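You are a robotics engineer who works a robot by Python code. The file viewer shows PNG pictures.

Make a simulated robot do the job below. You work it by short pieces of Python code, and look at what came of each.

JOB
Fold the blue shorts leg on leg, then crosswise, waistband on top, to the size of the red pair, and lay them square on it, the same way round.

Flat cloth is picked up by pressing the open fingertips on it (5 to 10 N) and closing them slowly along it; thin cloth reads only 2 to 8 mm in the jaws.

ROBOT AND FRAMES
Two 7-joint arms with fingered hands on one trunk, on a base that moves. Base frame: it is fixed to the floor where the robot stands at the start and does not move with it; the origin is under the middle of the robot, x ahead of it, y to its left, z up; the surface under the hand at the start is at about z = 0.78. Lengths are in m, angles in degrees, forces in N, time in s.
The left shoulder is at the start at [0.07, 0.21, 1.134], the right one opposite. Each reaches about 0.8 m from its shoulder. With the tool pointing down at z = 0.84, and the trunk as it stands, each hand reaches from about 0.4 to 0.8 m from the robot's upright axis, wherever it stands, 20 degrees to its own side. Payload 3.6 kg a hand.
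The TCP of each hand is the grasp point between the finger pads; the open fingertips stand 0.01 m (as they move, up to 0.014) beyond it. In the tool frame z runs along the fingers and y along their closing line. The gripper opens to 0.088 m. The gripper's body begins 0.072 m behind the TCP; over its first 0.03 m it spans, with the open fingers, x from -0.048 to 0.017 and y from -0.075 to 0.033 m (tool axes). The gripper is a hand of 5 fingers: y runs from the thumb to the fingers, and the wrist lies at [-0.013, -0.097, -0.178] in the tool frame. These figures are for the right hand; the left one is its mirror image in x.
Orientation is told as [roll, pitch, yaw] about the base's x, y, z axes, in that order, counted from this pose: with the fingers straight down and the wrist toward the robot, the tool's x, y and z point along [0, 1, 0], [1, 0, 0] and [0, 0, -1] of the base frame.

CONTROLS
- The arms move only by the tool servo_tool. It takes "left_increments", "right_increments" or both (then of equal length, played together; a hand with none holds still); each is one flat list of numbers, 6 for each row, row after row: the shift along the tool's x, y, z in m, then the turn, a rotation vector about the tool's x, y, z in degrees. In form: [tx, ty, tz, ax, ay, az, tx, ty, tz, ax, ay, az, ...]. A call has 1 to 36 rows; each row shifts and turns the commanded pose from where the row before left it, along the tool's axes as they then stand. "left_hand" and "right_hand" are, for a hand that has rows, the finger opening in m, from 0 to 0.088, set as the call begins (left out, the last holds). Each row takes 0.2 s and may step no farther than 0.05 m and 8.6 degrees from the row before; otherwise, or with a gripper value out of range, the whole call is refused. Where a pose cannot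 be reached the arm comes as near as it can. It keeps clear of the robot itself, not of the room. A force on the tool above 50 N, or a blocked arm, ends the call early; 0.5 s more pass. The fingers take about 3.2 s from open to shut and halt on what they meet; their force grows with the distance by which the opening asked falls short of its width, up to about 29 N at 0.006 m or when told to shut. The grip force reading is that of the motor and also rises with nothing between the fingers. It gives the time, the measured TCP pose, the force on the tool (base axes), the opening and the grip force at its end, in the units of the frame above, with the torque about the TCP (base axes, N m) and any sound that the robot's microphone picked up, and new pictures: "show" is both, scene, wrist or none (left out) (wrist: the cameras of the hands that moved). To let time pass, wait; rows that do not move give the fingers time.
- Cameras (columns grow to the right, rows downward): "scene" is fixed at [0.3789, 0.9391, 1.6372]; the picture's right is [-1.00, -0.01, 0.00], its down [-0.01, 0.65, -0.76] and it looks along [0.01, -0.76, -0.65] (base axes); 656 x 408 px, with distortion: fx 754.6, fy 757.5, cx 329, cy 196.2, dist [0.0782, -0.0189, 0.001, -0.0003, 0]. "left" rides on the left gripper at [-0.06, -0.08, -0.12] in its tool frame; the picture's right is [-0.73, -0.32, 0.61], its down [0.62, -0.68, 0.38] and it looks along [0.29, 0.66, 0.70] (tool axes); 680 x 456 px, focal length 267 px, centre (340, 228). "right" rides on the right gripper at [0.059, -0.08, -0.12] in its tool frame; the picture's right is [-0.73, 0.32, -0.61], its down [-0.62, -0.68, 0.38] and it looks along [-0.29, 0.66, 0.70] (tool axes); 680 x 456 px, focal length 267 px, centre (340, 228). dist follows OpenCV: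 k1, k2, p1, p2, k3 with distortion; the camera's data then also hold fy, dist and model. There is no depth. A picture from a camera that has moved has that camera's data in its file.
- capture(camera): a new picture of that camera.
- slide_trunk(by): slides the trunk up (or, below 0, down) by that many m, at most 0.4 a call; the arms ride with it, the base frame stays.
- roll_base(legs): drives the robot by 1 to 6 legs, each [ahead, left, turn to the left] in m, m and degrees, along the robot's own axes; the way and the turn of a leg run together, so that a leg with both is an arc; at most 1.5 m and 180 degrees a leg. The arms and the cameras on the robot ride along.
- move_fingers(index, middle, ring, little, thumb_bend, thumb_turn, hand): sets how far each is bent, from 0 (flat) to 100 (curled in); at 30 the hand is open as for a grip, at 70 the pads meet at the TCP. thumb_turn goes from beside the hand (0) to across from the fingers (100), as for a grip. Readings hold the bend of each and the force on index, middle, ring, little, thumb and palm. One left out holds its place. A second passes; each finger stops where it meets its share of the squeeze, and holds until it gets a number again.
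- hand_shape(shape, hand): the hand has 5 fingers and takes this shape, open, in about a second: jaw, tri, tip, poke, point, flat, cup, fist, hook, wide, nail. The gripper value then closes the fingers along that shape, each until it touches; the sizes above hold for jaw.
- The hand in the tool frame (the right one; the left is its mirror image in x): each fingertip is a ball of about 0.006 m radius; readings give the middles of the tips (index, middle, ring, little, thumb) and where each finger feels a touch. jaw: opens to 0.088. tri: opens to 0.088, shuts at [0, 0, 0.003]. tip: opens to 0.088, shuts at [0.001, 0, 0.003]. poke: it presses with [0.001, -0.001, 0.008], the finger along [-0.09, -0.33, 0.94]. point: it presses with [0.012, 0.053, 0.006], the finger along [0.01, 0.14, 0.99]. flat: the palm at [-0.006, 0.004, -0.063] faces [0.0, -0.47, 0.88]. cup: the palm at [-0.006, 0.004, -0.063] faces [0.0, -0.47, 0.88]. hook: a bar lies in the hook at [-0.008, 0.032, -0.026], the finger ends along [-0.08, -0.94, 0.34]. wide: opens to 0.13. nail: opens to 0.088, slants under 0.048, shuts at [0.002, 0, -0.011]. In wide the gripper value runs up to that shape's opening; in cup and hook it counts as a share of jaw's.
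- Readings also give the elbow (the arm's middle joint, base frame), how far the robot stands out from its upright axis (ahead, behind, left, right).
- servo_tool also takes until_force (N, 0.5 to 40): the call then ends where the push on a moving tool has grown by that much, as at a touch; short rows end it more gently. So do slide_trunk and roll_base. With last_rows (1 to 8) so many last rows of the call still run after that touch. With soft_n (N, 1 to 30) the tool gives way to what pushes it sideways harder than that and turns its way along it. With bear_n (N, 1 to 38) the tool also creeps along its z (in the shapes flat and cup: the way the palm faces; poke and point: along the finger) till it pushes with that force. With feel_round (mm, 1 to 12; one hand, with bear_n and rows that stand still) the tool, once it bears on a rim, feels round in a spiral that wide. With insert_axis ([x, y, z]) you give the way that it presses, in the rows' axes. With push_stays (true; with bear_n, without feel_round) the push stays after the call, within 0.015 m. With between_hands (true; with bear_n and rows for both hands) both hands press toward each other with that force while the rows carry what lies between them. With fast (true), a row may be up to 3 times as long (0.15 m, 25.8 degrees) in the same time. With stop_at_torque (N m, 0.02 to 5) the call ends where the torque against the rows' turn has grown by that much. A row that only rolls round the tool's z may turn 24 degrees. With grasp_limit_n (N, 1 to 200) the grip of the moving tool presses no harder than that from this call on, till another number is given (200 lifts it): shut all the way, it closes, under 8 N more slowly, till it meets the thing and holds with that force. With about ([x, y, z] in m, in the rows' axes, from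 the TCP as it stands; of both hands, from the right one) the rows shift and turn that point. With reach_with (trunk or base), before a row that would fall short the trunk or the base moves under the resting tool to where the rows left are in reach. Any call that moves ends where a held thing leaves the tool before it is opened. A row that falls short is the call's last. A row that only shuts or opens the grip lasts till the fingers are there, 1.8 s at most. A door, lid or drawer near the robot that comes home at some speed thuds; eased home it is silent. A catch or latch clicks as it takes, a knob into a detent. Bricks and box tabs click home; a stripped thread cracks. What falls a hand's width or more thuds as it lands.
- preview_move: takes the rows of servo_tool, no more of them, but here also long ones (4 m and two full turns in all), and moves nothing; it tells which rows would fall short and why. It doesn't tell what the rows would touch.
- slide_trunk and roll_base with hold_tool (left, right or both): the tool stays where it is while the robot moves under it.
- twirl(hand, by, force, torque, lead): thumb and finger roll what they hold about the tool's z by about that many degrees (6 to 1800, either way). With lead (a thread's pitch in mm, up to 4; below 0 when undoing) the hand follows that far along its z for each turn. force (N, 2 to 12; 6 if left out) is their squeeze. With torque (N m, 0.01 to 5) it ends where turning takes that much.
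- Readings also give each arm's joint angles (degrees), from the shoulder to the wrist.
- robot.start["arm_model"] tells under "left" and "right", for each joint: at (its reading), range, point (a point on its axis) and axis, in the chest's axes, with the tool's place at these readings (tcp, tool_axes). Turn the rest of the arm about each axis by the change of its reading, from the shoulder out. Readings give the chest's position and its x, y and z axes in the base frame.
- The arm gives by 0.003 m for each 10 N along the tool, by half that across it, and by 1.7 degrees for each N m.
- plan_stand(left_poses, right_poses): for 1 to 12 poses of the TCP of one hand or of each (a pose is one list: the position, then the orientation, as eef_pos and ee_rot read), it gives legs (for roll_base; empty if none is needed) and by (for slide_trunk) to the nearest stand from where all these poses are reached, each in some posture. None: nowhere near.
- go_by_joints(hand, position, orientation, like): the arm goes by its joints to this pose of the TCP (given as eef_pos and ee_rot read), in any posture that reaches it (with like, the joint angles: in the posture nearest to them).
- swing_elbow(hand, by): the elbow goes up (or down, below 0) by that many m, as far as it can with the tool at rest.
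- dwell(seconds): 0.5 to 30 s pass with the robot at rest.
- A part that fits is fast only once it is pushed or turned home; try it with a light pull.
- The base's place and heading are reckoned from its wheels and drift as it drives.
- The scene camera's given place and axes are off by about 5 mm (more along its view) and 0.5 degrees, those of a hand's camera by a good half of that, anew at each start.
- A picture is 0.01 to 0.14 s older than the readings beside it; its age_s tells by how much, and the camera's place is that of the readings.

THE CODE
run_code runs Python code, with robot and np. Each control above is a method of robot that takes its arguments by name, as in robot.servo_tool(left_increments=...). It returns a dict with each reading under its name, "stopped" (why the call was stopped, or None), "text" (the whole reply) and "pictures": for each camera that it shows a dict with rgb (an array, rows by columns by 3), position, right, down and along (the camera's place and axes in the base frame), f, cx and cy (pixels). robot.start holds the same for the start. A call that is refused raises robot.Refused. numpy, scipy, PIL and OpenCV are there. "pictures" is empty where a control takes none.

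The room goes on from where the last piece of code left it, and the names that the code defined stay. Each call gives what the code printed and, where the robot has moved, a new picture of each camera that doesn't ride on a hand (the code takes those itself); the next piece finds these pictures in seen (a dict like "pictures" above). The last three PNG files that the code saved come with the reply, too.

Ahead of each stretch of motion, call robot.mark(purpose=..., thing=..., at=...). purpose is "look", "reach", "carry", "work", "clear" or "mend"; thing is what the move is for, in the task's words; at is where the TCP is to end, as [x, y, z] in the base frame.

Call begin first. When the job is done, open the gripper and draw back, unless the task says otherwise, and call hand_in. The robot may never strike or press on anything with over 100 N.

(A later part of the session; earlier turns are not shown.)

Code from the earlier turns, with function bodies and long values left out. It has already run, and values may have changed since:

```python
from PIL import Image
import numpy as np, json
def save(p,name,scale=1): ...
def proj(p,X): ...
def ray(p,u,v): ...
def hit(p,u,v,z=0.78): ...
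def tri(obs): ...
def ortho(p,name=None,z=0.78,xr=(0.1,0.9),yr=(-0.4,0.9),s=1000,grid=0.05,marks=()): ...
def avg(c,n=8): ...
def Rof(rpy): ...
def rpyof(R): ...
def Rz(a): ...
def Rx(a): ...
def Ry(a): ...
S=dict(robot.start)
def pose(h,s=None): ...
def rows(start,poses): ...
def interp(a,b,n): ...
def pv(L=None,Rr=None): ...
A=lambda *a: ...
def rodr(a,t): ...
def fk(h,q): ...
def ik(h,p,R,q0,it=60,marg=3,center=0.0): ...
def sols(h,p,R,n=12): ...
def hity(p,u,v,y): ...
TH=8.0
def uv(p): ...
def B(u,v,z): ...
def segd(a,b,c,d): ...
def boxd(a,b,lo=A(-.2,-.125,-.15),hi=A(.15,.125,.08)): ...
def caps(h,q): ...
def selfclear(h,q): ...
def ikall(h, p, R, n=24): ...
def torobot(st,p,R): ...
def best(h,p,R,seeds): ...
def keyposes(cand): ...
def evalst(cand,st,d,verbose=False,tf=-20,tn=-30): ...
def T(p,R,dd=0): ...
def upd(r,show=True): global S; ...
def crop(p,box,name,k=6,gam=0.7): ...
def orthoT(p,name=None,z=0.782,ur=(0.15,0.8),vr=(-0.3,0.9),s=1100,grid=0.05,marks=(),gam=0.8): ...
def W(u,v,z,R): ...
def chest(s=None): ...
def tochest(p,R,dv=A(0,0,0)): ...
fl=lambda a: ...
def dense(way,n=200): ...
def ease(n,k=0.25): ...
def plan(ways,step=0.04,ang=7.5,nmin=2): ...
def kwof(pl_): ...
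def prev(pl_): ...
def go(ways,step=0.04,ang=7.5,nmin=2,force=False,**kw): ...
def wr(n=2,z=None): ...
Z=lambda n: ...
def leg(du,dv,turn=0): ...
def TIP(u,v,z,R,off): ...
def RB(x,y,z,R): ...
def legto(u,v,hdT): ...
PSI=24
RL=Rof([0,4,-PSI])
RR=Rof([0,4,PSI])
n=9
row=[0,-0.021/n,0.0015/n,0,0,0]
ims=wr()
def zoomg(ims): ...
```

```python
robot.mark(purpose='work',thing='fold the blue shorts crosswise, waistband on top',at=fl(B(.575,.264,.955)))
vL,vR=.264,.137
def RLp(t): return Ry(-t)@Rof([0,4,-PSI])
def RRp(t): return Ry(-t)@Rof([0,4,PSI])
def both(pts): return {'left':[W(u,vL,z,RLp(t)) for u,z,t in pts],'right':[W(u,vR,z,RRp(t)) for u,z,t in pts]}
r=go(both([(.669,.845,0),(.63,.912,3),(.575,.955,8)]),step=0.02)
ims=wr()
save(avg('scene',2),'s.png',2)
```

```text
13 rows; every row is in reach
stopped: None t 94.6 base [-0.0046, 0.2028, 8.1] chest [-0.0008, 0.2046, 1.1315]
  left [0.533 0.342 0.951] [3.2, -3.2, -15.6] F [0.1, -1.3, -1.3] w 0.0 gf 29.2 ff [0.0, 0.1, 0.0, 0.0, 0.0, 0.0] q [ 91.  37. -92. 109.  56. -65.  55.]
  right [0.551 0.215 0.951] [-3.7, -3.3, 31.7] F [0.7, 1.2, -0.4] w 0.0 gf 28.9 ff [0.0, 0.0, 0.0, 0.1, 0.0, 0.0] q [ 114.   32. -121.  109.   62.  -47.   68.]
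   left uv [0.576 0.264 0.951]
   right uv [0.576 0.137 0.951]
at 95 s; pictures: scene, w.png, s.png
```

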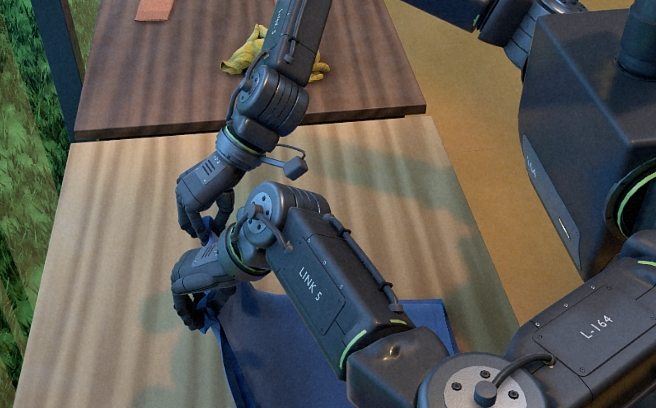

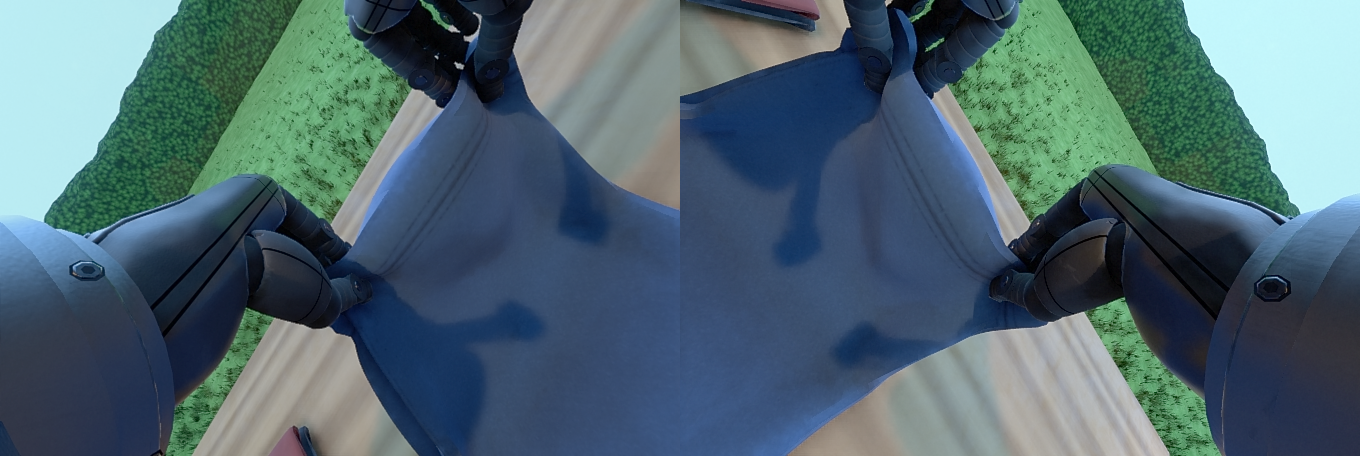

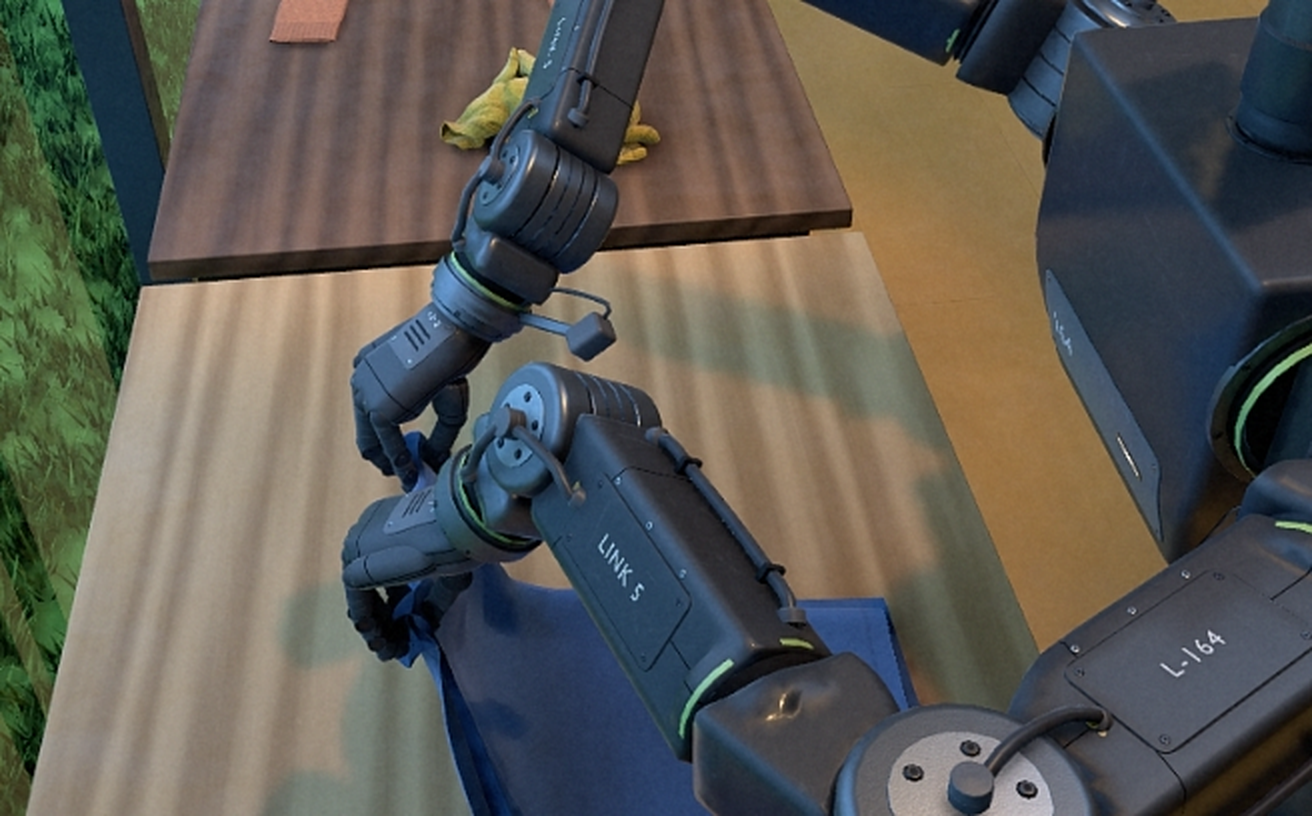

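```python
for sl in (0.17,0.2):
    pts=[(.31,.885,18),(.25,.84,28),(.215,.825,32),(.18,.83,0)]
    pl_=plan(both([(u+sl,z,t) for u,z,t in pts]),0.03,7)
    print(sl,prev(pl_))
    for h,R,v in(('left',RLp,vL),('right',RRp,vR)):
        q=A(*S[h+'_joint angles'])
        for u,z,t in pts:
            q,e,a,pp=ik(h,*tochest(*W(u+sl,v,z,R(t))),q); print('  ',h,np.round(q),round(e,3),pp[5],round(selfclear(h,q),3))
```

```text
0.17 left hand would fall short: row 8, 9, 10 (row 8: joint 3, 6 at its end (1 is at the shoulder); short by 0.004 m and 1.0 degrees; another posture of the arm reaches the last pose; with reach_with the robot looks for a place from which the rows are in reach)
right hand would fall short: row 11, 12, 13, 14 (row 11: joint 4, 6 at its end (1 is at the shoulder); short by 0.004 m and 2.0 degrees; the last pose is in reach with the trunk moved by 0.05 m; with reach_with the robot looks for a place from which the rows are in reach)
   left [  81.   42. -101.  132.   23.  -73.   77.] 0.0 [ 0.327  0.107 -0.092] 0.126
   left [ 19.  38. -62. 140. -15. -78.  46.] 0.0 [ 0.243  0.107 -0.162] 0.037
   left [ 11.  39. -67. 141. -30. -75.  49.] 0.003 [ 0.201  0.105 -0.19 ] 0.015
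   left [  78.   39. -109.  141.   31.  -78.   87.] 0.011 [ 0.264  0.1   -0.12 ] 0.064
   right [ 103.   35. -125.  133.   23.  -65.   96.] 0.0 [ 0.327 -0.112 -0.093] 0.127
   right [ 19.  39. -62. 140. -14. -78.  46.] 0.0 [ 0.243 -0.112 -0.162] 0.039
   right [ 12.  40. -68. 141. -30. -75.  50.] 0.004 [ 0.201 -0.11  -0.192] 0.016
   right [  77.   40. -109.  141.   31.  -78.   86.] 0.013 [ 0.265 -0.104 -0.121] 0.065
0.2 left hand would fall short: row 13, 14, 15 (row 13: the arm would meet the robot's body; short by 0.004 m and 4.0 degrees; another posture of the arm reaches the last pose; with reach_with the robot looks for a place from which the rows are in reach)
right hand would fall short: row 13, 14, 15 (row 13: the arm would meet the robot's body; short by 0.004 m and 4.0 degrees; another posture of the arm reaches the last pose; with reach_with the robot looks for a place from which the rows are in reach)
   left [  81.   42. -100.  126.   25.  -69.   74.] 0.0 [ 0.358  0.107 -0.092] 0.152
   left [ 42.  43. -80. 135.  -8. -78.  62.] 0.0 [ 0.273  0.107 -0.162] 0.071
   left [ 30.  43. -79. 138. -23. -78.  60.] 0.0 [ 0.23   0.107 -0.188] 0.038
   left [  71.   43. -100.  139.   31.  -78.   79.] 0.0 [ 0.281  0.107 -0.116] 0.081
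   right [ 103.   35. -124.  127.   25.  -60.   93.] 0.0 [ 0.357 -0.112 -0.093] 0.154
   right [ 43.  44. -82. 136.  -8. -78.  63.] 0.0 [ 0.273 -0.112 -0.162] 0.072
   right [ 30.  43. -79. 138. -23. -78.  60.] 0.0 [ 0.229 -0.112 -0.188] 0.038
   right [  71.   44. -100.  139.   31.  -78.   79.] 0.0 [ 0.281 -0.112 -0.117] 0.081
at 95 s; pictures: scene
```

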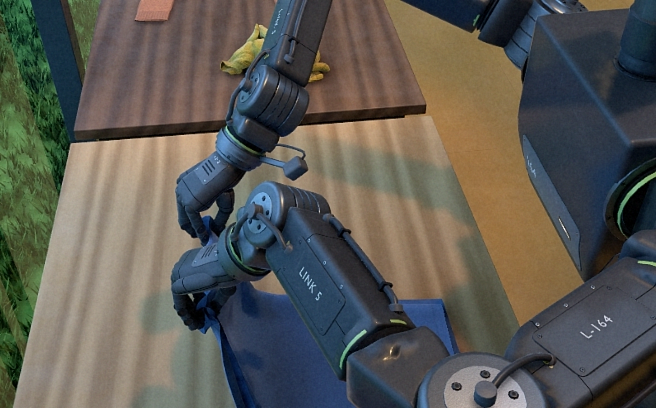

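```python
robot.mark(purpose='work',thing='fold the blue shorts crosswise, waistband on top',at=fl(B(.415,.264,.951)))
r=upd(robot.roll_base(legs=[leg(-0.16,0)]))
r=upd(robot.roll_base(legs=[leg(-0.10,0)],hold_tool='both'))
print([uv(S[h+'_eef_pos']) for h in('left','right')])
ims=wr()
save(avg('scene',2),'s.png',2)
```

```text
stopped: None t 96.7 base [-0.1602, 0.182, 7.9] chest [-0.1565, 0.1811, 1.1315]
  left [0.378 0.318 0.951] [3.1, -3.1, -15.7] F [-0.1, -0.3, -1.8] w 0.0 gf 28.7 ff [0.0, 0.0, 0.0, 0.0, 0.0, 0.0] q [ 91.  37. -92. 109.  56. -65.  55.]
  right [0.395 0.192 0.95 ] [-3.7, -3.1, 31.7] F [0.4, 1.1, 0.0] w 0.0 gf 28.7 ff [0.0, 0.0, 0.0, 0.1, 0.0, 0.0] q [ 114.   32. -121.  109.   62.  -47.   68.]
stopped: None t 99.8 base [-0.2603, 0.1693, 8.2] chest [-0.2543, 0.1663, 1.1316]
  left [0.378 0.319 0.951] [3.1, -3.1, -15.5] F [0.1, -0.7, -2.3] w 0.0 gf 29.1 ff [0.1, 0.0, 0.0, 0.0, 0.0, 0.0] q [ 89.  27. -90.  81.  64. -57.  37.]
  right [0.396 0.193 0.95 ] [-3.7, -3.1, 31.9] F [-0.3, 1.3, -0.3] w 0.0 gf 29.3 ff [0.0, 0.0, 0.0, 0.1, 0.0, 0.1] q [ 107.   24. -118.   82.   78.  -41.   44.]
[array([0.419, 0.263, 0.95 ]), array([0.419, 0.136, 0.95 ])]
at 100 s; pictures: scene, w.png, s.png
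```

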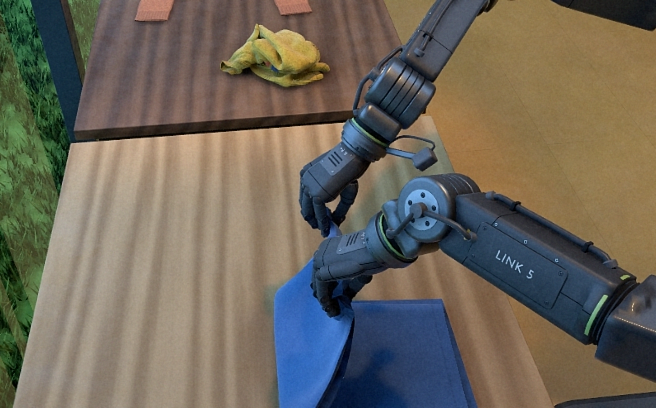

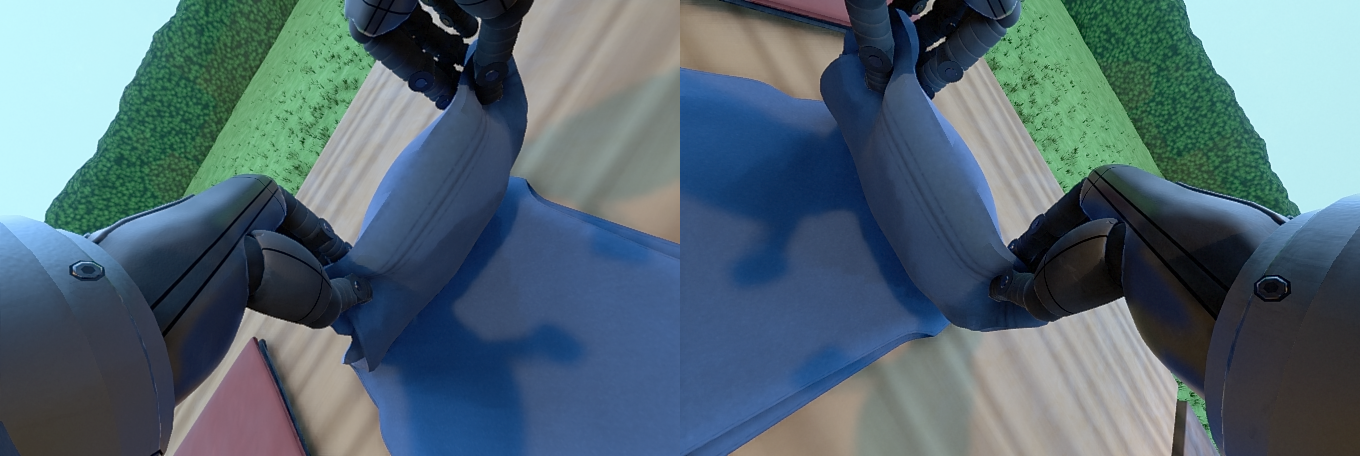

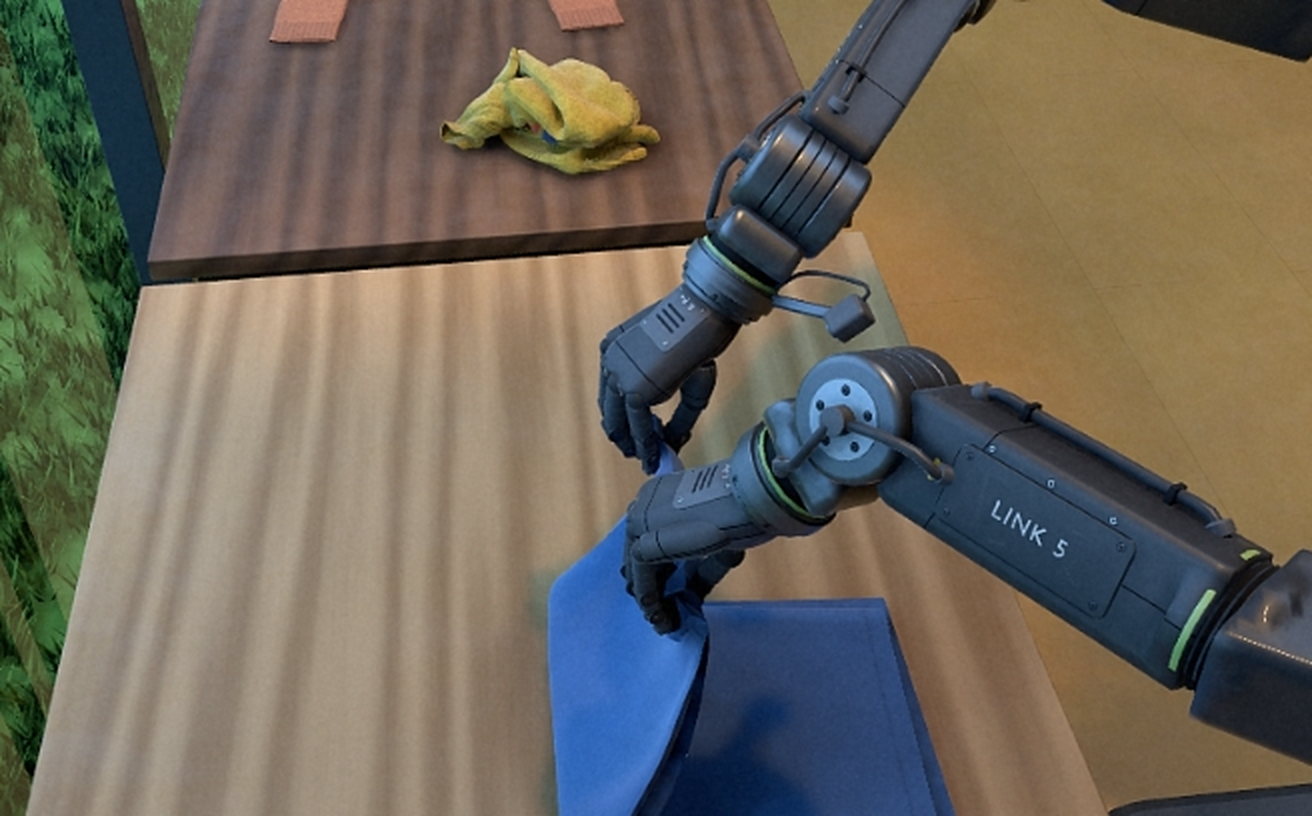

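```python
robot.mark(purpose='work',thing='fold the blue shorts crosswise, waistband on top',at=fl(B(.24,.263,.825)))
vL,vR=.263,.136
r=go(both([(.36,.912,16),(.30,.862,26),(.255,.83,32)]),step=0.018)
ims=wr()
sc=avg('scene',4)
orthoT(sc,'o.png',z=0.797,ur=(0.1,0.55),vr=(0.0,0.45),s=1800)
```

```text
14 rows; every row is in reach
stopped: None t 103.2 base [-0.2601, 0.1693, 8.2] chest [-0.2557, 0.1662, 1.1314]
  left [0.215 0.296 0.83 ] [13.7, -25.2, -18.6] F [1.1, -0.7, -1.4] w 0.0 gf 29.4 ff [0.0, 0.1, 0.1, 0.0, 0.1, 0.0] q [  63.   41. -100.  124.   -8.  -71.   78.]
  right [0.233 0.17  0.83 ] [-13.5, -25.0, 34.3] F [1.1, 0.5, 0.0] w 0.0 gf 28.7 ff [0.0, 0.0, 0.0, 0.1, 0.0, 0.0] q [  85.   35. -124.  125.   -5.  -73.   98.]
   left uv [0.254 0.263 0.83 ]
   right uv [0.254 0.136 0.83 ]
at 103 s; pictures: scene, w.png, o.png
```

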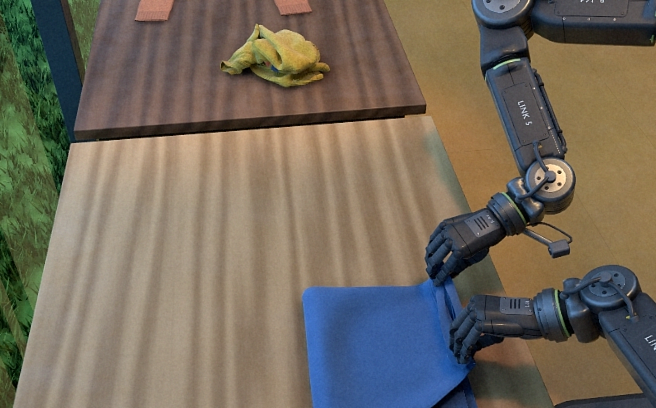

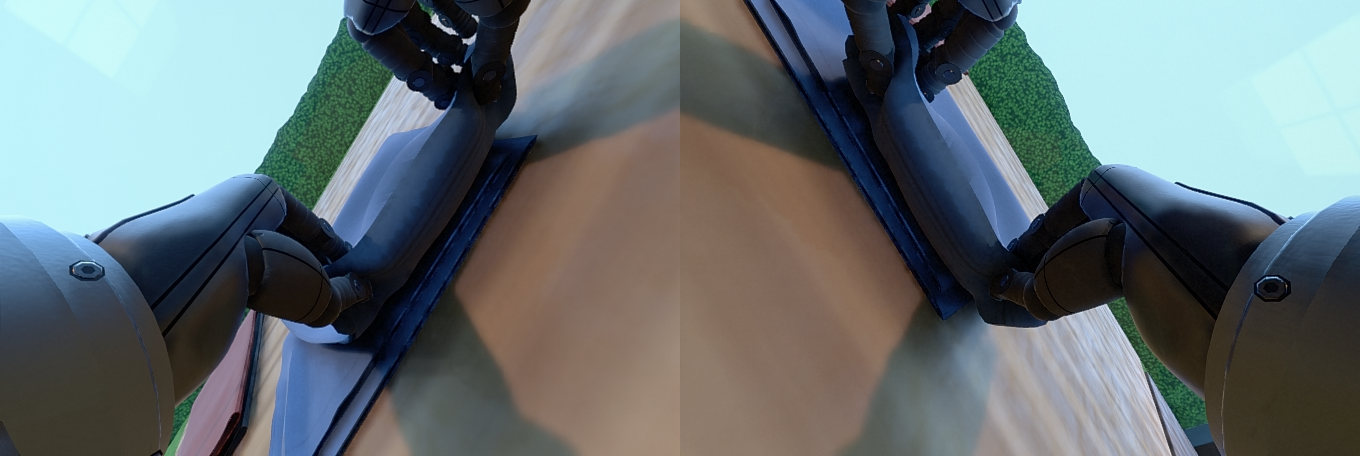

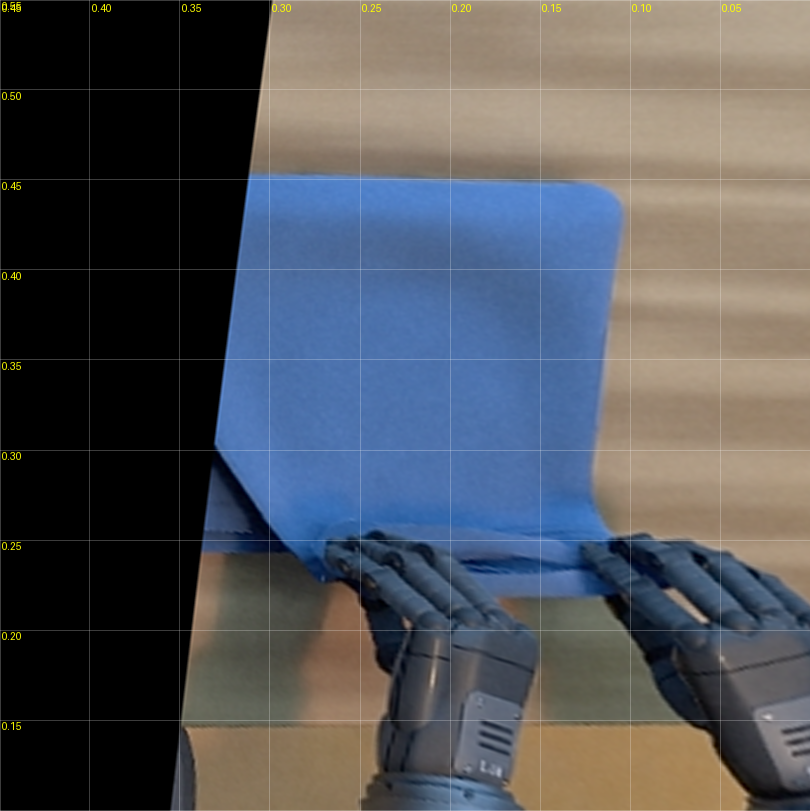

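```python
robot.mark(purpose='work',thing='fold the blue shorts crosswise, waistband on top',at=fl(B(.232,.263,.822)))
r=go({'left':[W(.231,.263,.822,RLp(33))],'right':[W(.234,.136,.822,RRp(33))]},step=0.008)
sc=avg('scene',3)
orthoT(sc,'o.png',z=0.797,ur=(0.1,0.55),vr=(0.0,0.45),s=1800)
```

```text
4 rows; every row is in reach
stopped: None t 104.6 base [-0.2601, 0.1693, 8.2] chest [-0.2557, 0.1661, 1.1312]
  left [0.193 0.293 0.822] [14.5, -25.9, -19.0] F [1.6, -0.2, -2.1] w 0.0 gf 29.0 ff [0.0, 0.0, 0.0, 0.0, 0.0, 0.0] q [  62.   41. -103.  127.  -12.  -74.   80.]
  right [0.214 0.167 0.822] [-14.4, -26.1, 35.2] F [1.0, 0.5, 0.1] w 0.0 gf 29.6 ff [0.0, 0.0, 0.0, 0.1, 0.0, 0.0] q [  77.   38. -119.  127.  -10.  -76.   93.]
   left uv [0.232 0.263 0.822]
   right uv [0.235 0.136 0.822]
at 105 s; pictures: scene, o.png
```

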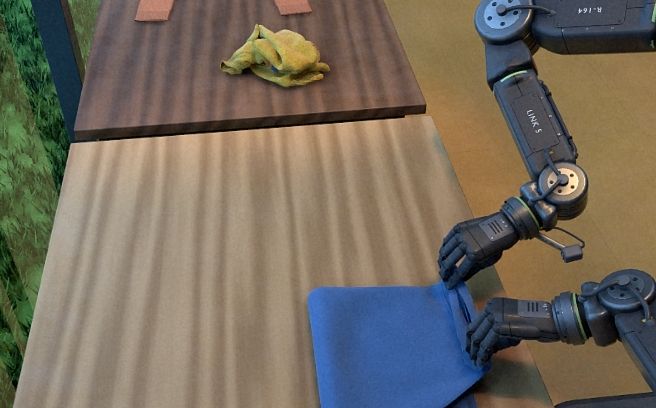

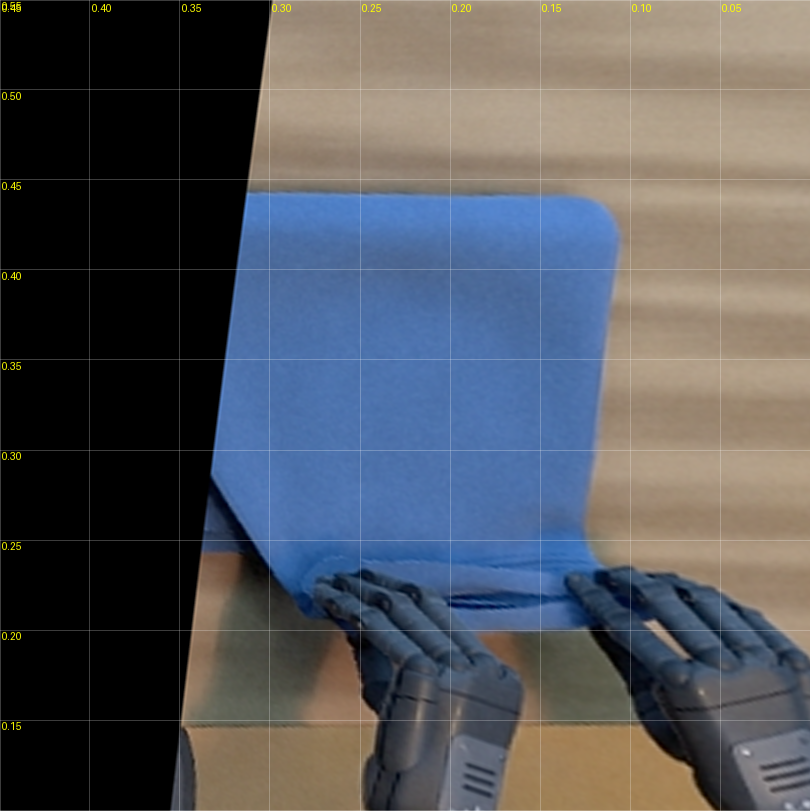

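```python
robot.mark(purpose='clear',thing='waistband of the blue shorts',at=fl(B(.205,.265,.83)))
pl_=plan({'left':[W(.206,.266,.83,RLp(18))],'right':[W(.208,.133,.83,RRp(18))]},0.01,4,nmin=7)
print(prev(pl_))
pl_={h:np.vstack([np.zeros((3,6)),x]) for h,x in pl_.items()}
r=upd(robot.servo_tool(**kwof(pl_),left_hand=0.06,right_hand=0.06))
ims=wr()
sc=avg('scene',3)
orthoT(sc,'o.png',z=0.793,ur=(0.1,0.55),vr=(0.0,0.45),s=1800)
```

```text
every row is in reach
stopped: None t 107.9 base [-0.2601, 0.1693, 8.2] chest [-0.2559, 0.1661, 1.1319]
  left [0.167 0.292 0.83 ] [7.3, -12.4, -16.6] F [0.6, -0.4, -1.3] w 0.0599 gf 0.0 ff [0.0, 0.1, 0.0, 0.1, 0.0, 0.0] q [ 66.  43. -98. 131.  11. -74.  75.]
  right [0.187 0.16  0.83 ] [-7.5, -12.5, 32.5] F [0.0, 0.2, 0.0] w 0.0576 gf 0.0 ff [0.0, 0.0, 0.0, 0.1, 0.0, 0.0] q [  82.   40. -116.  131.   11.  -71.   89.]
at 108 s; pictures: scene, w.png, o.png
```

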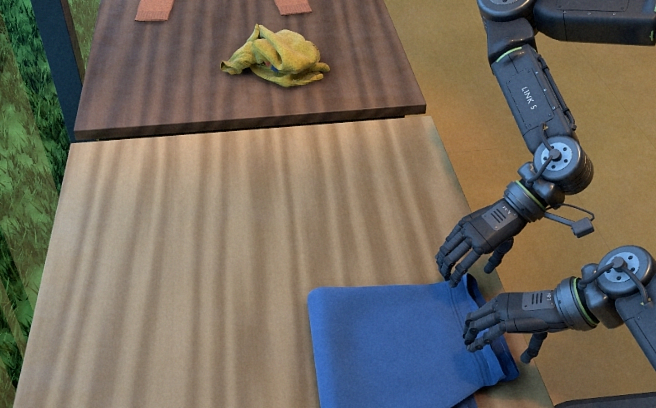

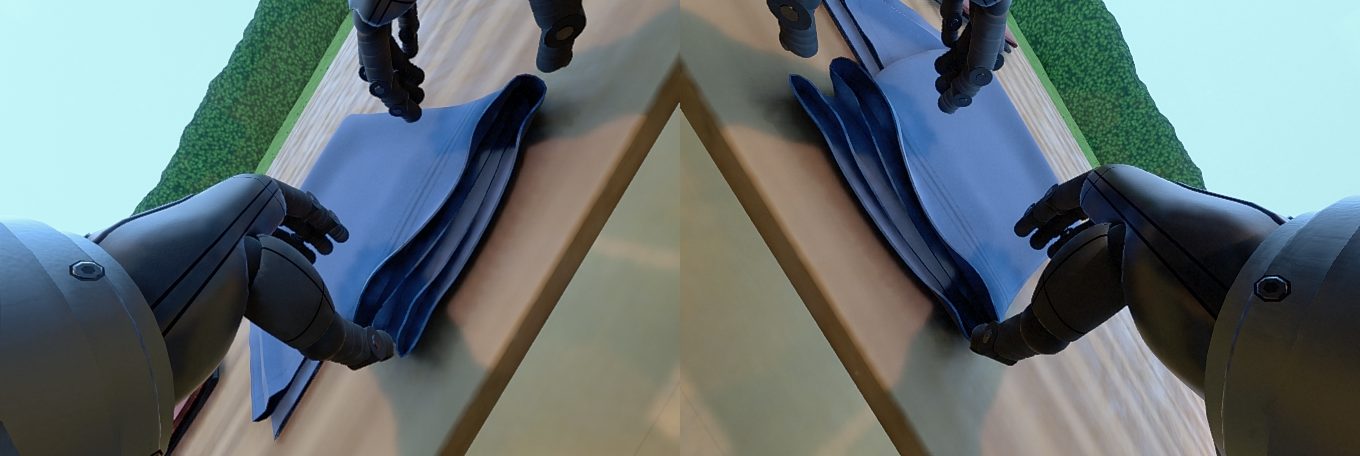

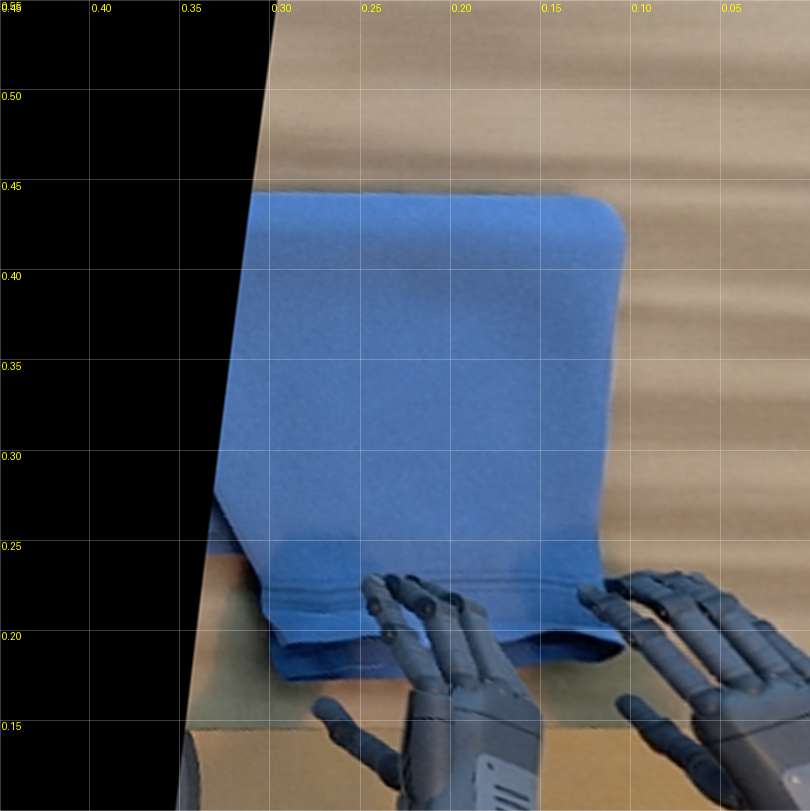

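```python
PSI=12
robot.mark(purpose='reach',thing='cross fold of the folded blue shorts',at=fl(B(.42,.338,.795)))
pl0,Ql=pose('left'); pr0,Qr=pose('right')
r=go({'left':[W(.215,.27,.865,Ry(-12)@Rof([0,4,-22])),W(.33,.315,.885,RLp(3)),W(.412,.338,.865,RLp(0))],
      'right':[W(.217,.135,.865,Ry(-12)@Rof([0,4,22])),W(.33,.155,.885,RRp(3)),W(.412,.165,.865,RRp(0))]},step=0.035,left_hand=0.054,right_hand=0.054)
ims=wr(3)
orthoT(ims[1],'o.png',z=0.797,ur=(0.25,0.55),vr=(0.05,0.55),s=2200,grid=0.02)
orthoT(ims[0],'o2.png',z=0.797,ur=(0.25,0.55),vr=(0.05,0.55),s=2200,grid=0.02)
```

```text
10 rows; every row is in reach
stopped: None t 110.5 base [-0.2601, 0.1693, 8.2] chest [-0.2548, 0.1667, 1.1345]
  left [0.36  0.393 0.864] [-0.1, 3.9, -3.9] F [0.0, 0.0, -0.7] w 0.0534 gf 0.0 ff [0.1, 0.0, 0.0, 0.0, 0.1, 0.0] q [ 79.  33. -88.  78.  61. -57.  40.]
  right [0.385 0.222 0.865] [0.0, 4.1, 20.0] F [0.1, -0.2, 0.2] w 0.0522 gf 0.1 ff [0.0, 0.1, 0.1, 0.2, 0.0, 0.0] q [  88.   18. -103.   72.   66.  -54.   54.]
   left uv [0.412 0.339 0.864]
   right uv [0.412 0.166 0.865]
at 111 s; pictures: scene, w.png, o.png, o2.png
```

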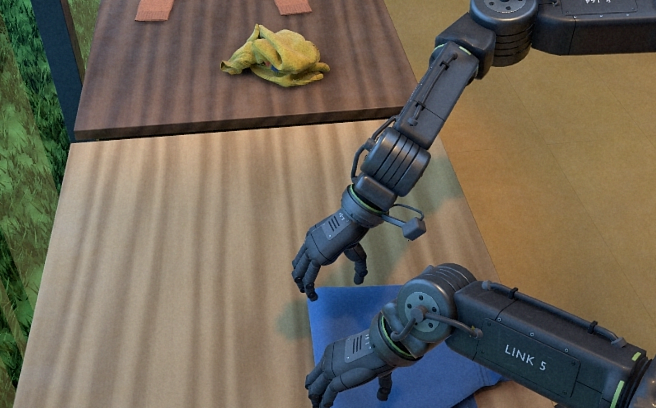

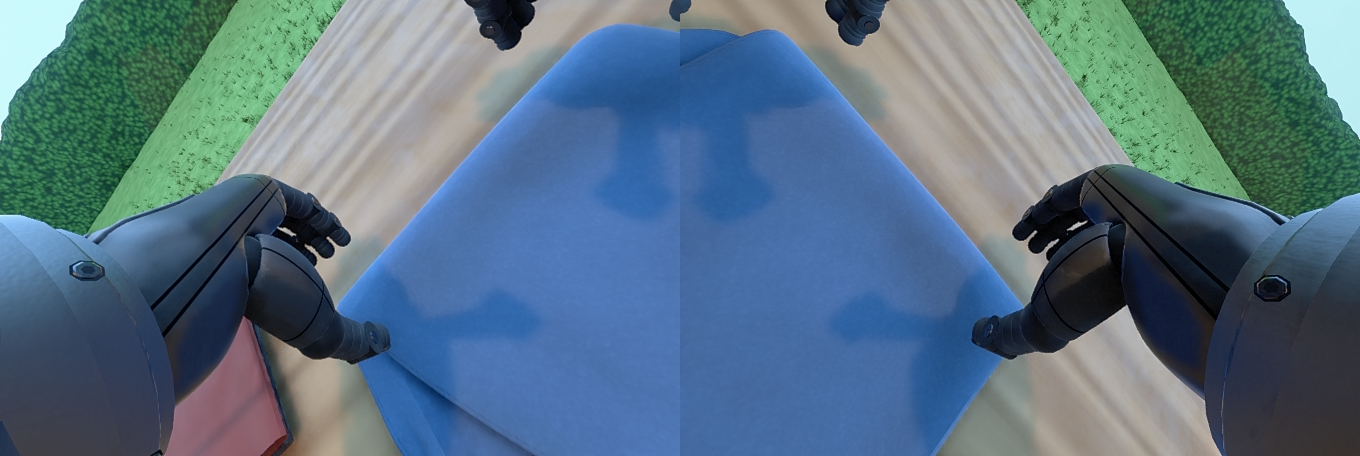

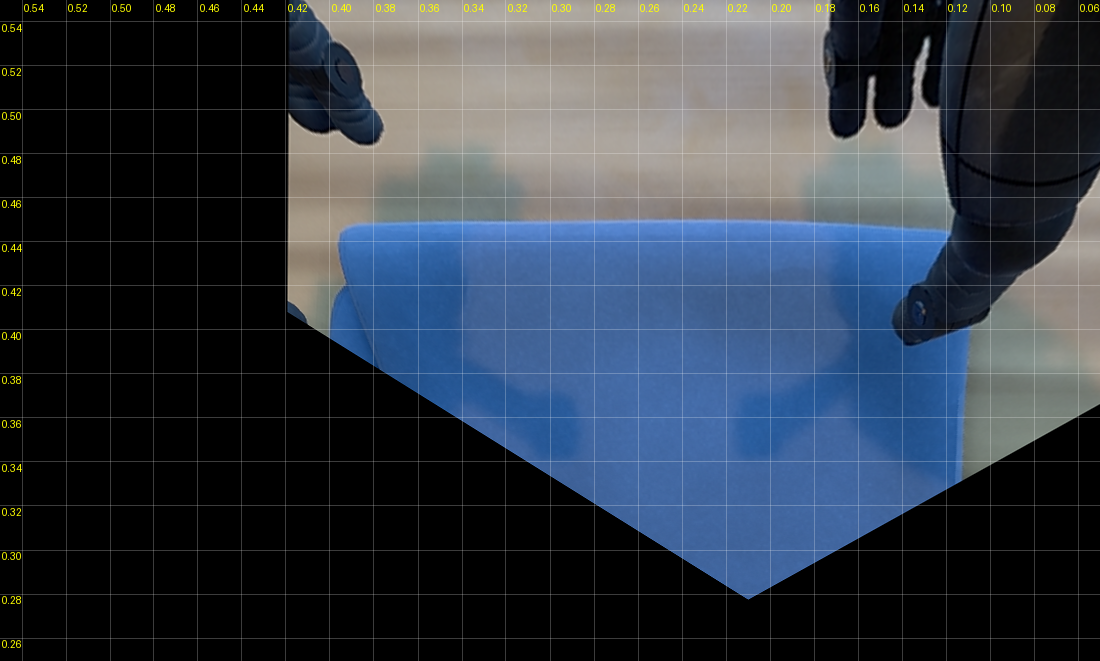

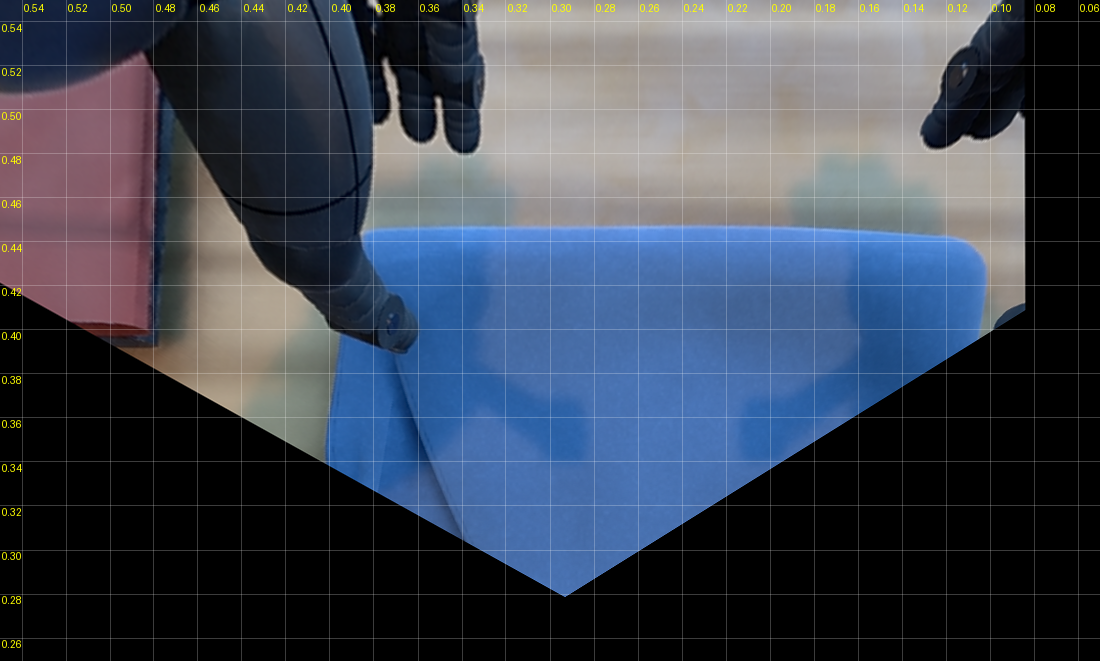

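```python
robot.mark(purpose='reach',thing='cross fold of the folded blue shorts',at=fl(B(.423,.332,.793)))
r=go({'left':[W(.423,.333,.83,RLp(0)),W(.423,.332,.808,RLp(0))],'right':[W(.422,.166,.83,RRp(0)),W(.422,.166,.808,RRp(0))]},step=0.02)
r=go({'left':[W(.423,.332,.789,RLp(0))],'right':[W(.422,.166,.789,RRp(0))]},step=0.008,until_force=4)
ims=wr()
```

```text
4 rows; every row is in reach
stopped: None t 111.8 base [-0.2601, 0.1693, 8.2] chest [-0.2544, 0.1667, 1.1345]
  left [0.373 0.387 0.807] [-0.2, 4.0, -4.0] F [0.0, -0.7, -0.4] w 0.0534 gf 0.1 ff [0.1, 0.0, 0.1, 0.0, 0.1, 0.0] q [ 73.  28. -88.  69.  58. -51.  39.]
  right [0.396 0.223 0.808] [0.0, 4.1, 20.0] F [0.0, 0.1, 0.1] w 0.0522 gf 0.0 ff [0.0, 0.0, 0.0, 0.0, 0.1, 0.0] q [  81.   14. -103.   63.   63.  -48.   51.]
   left uv [0.423 0.332 0.807]
   right uv [0.423 0.165 0.808]
3 rows; every row is in reach
stopped: stopped in row 3 (right hand): the force on the tool changed by as much as was asked; the commanded pose now lies on the row's line, as far along as the tool got t 113.4 base [-0.2601, 0.1693, 8.2] chest [-0.2551, 0.1665, 1.1345]
  left [0.373 0.388 0.794] [0.3, 4.3, -3.8] F [0.3, -0.7, 1.5] w 0.0534 gf 0.2 ff [0.1, 0.1, 0.0, 0.0, 0.0, 0.1] q [ 72.  27. -88.  67.  57. -50.  38.]
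  right [0.395 0.223 0.795] [0.1, 4.3, 20.0] F [0.2, 0.3, 3.2] w 0.0555 gf 0.0 ff [0.1, 0.0, 0.1, 0.1, 0.0, 0.1] q [  80.   14. -103.   61.   62.  -47.   51.]
   left uv [0.423 0.333 0.794]
   right uv [0.422 0.166 0.795]
at 113 s; pictures: scene, w.png
```

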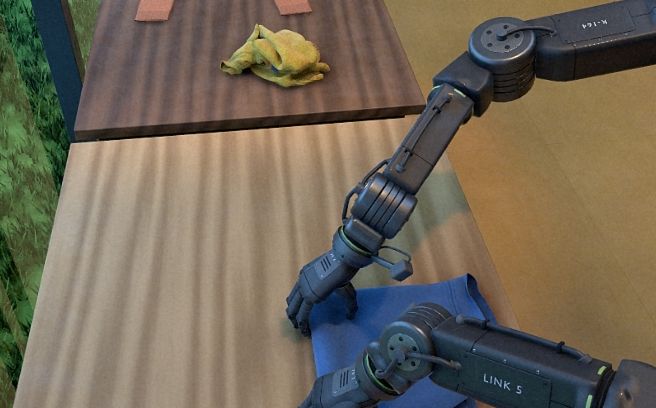

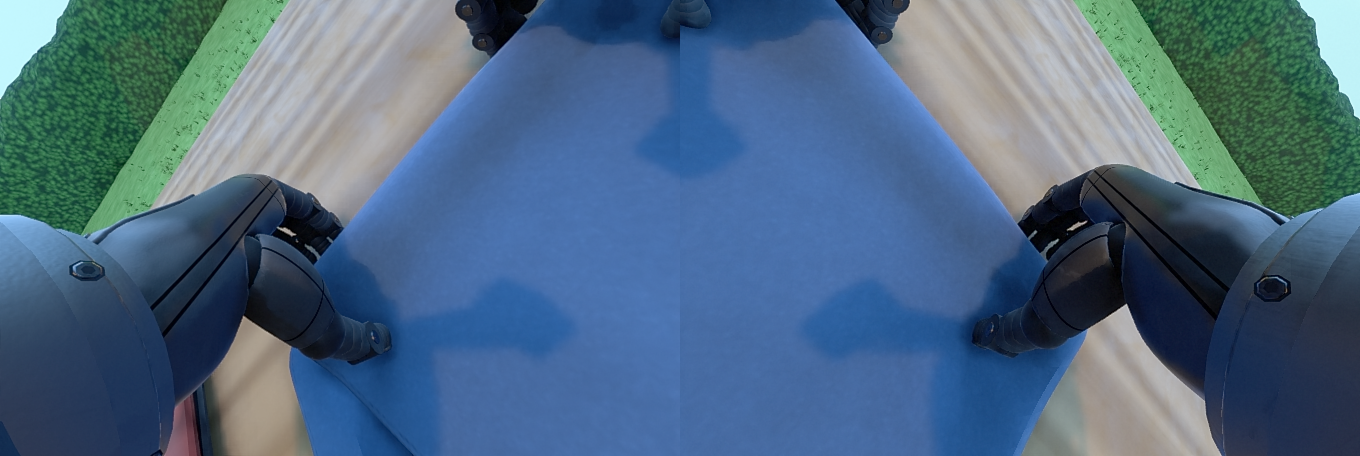

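```python
robot.mark(purpose='work',thing='pinch the cross fold of the folded blue shorts',at=fl(B(.40,.337,.795)))
r=upd(robot.servo_tool(left_increments=Z(4),right_increments=Z(4),bear_n=7))
n=10
row=[0,-0.022/n,0.0015/n,0,0,0]
r=upd(robot.servo_tool(left_increments=row*n+Z(3),right_increments=row*n+Z(3),bear_n=7,left_hand=0.0,right_hand=0.0))
print(S['left_fingertips'],S['right_fingertips'],[uv(S[h+'_eef_pos']) for h in('left','right')])
ims=wr()
sc=avg('scene',3); crop(sc,(260,240,520,408),'z.png',k=5)
```

```text
stopped: None t 114.8 base [-0.2602, 0.1693, 8.2] chest [-0.257, 0.1661, 1.1346]
  left [0.371 0.387 0.794] [0.3, 4.4, -3.9] F [-2.7, -0.6, 8.3] w 0.0348 gf 4.3 ff [0.0, 0.0, 0.0, 0.0, 0.0, 0.1] q [ 72.  27. -88.  67.  57. -50.  38.]
  right [0.394 0.223 0.794] [0.0, 4.0, 20.0] F [1.2, 0.9, 4.6] w 0.0521 gf 0.1 ff [0.0, 0.0, 0.0, 0.0, 0.1, 0.1] q [  80.   14. -103.   61.   62.  -47.   51.]
stopped: None t 118.6 base [-0.2602, 0.1693, 8.2] chest [-0.2567, 0.1659, 1.1346]
  left [0.351 0.387 0.795] [0.2, 3.8, -4.2] F [2.5, -3.2, 7.6] w 0.0053 gf 28.8 ff [0.0, 0.0, 0.1, 0.0, 0.0, 0.0] q [ 71.  31. -88.  75.  54. -52.  43.]
  right [0.373 0.216 0.797] [0.1, 3.8, 20.2] F [-0.1, 2.3, 7.6] w 0.0017 gf 29.0 ff [0.0, 0.1, 0.0, 0.0, 0.0, 0.0] q [  80.   18. -104.   70.   57.  -49.   57.]
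[[-0.0035, 0.013, 0.0038], [0.0086, 0.0096, 0.0051], [0.0237, 0.0057, 0.0017], [0.0353, 0.0051, -0.0098], [-0.0037, -0.0025, -0.0006]] [[0.0048, 0.0082, 0.0046], [-0.0115, 0.0035, 0.0024], [-0.0235, 0.002, 0.0002], [-0.0361, 0.0003, -0.0102], [0.0041, -0.013, 0.0019]] [array([0.401, 0.335, 0.795]), array([0.4  , 0.162, 0.797])]
at 119 s; pictures: scene, w.png, z.png
```

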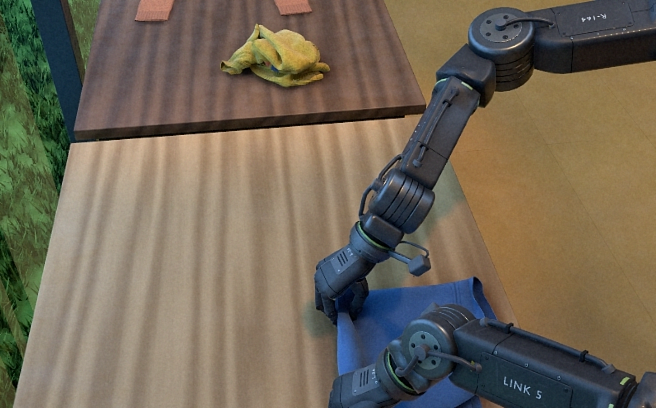

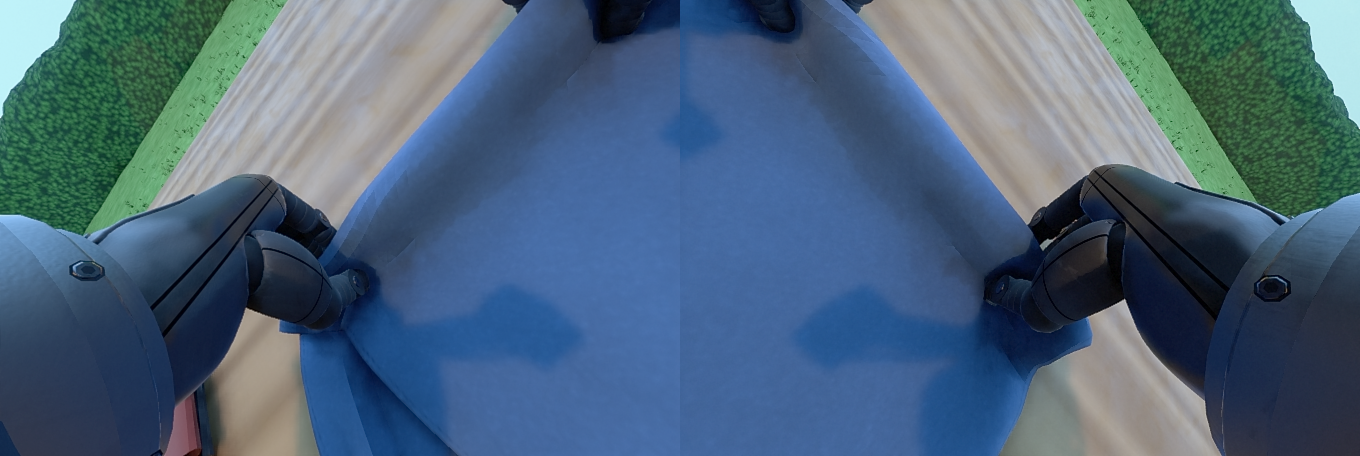

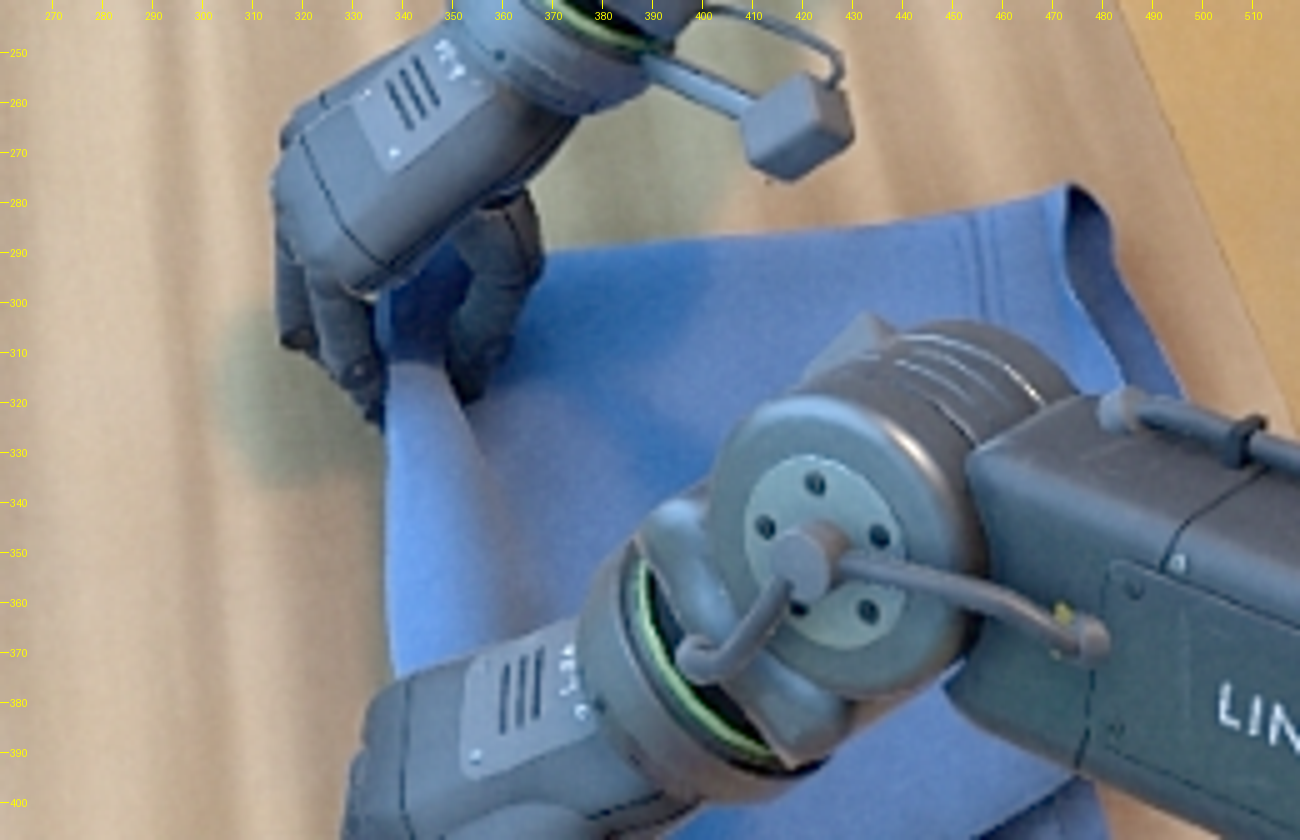

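```python
vL,vR=.334,.163
robot.mark(purpose='carry',thing='folded blue shorts',at=fl(B(.33,.334,.92)))
print(prev(plan(both([(.385,.85,2),(.32,.93,8),(.245,1.005,13),(.23,1.065,15)]),0.02)))
r=go(both([(.386,.845,2),(.33,.92,7)]),step=0.018)
ims=wr()
sc=avg('scene',3); crop(sc,(260,180,520,408),'z.png',k=4)
```

```text
every row is in reach
10 rows; every row is in reach
stopped: None t 121.3 base [-0.2601, 0.1693, 8.2] chest [-0.2549, 0.1667, 1.1347]
  left [0.281 0.379 0.917] [1.6, -2.4, -4.0] F [0.2, -0.6, -1.2] w 0.0 gf 28.7 ff [0.0, 0.1, 0.0, 0.0, 0.0, 0.1] q [ 80.  46. -85. 109.  49. -68.  57.]
  right [0.305 0.208 0.916] [-1.6, -2.7, 19.9] F [-0.1, 1.6, -1.4] w 0.0 gf 28.5 ff [0.1, 0.0, 0.0, 0.0, 0.0, 0.1] q [  92.   29. -101.  104.   51.  -66.   74.]
   left uv [0.331 0.336 0.917]
   right uv [0.331 0.163 0.916]
at 121 s; pictures: scene, w.png, z.png
```

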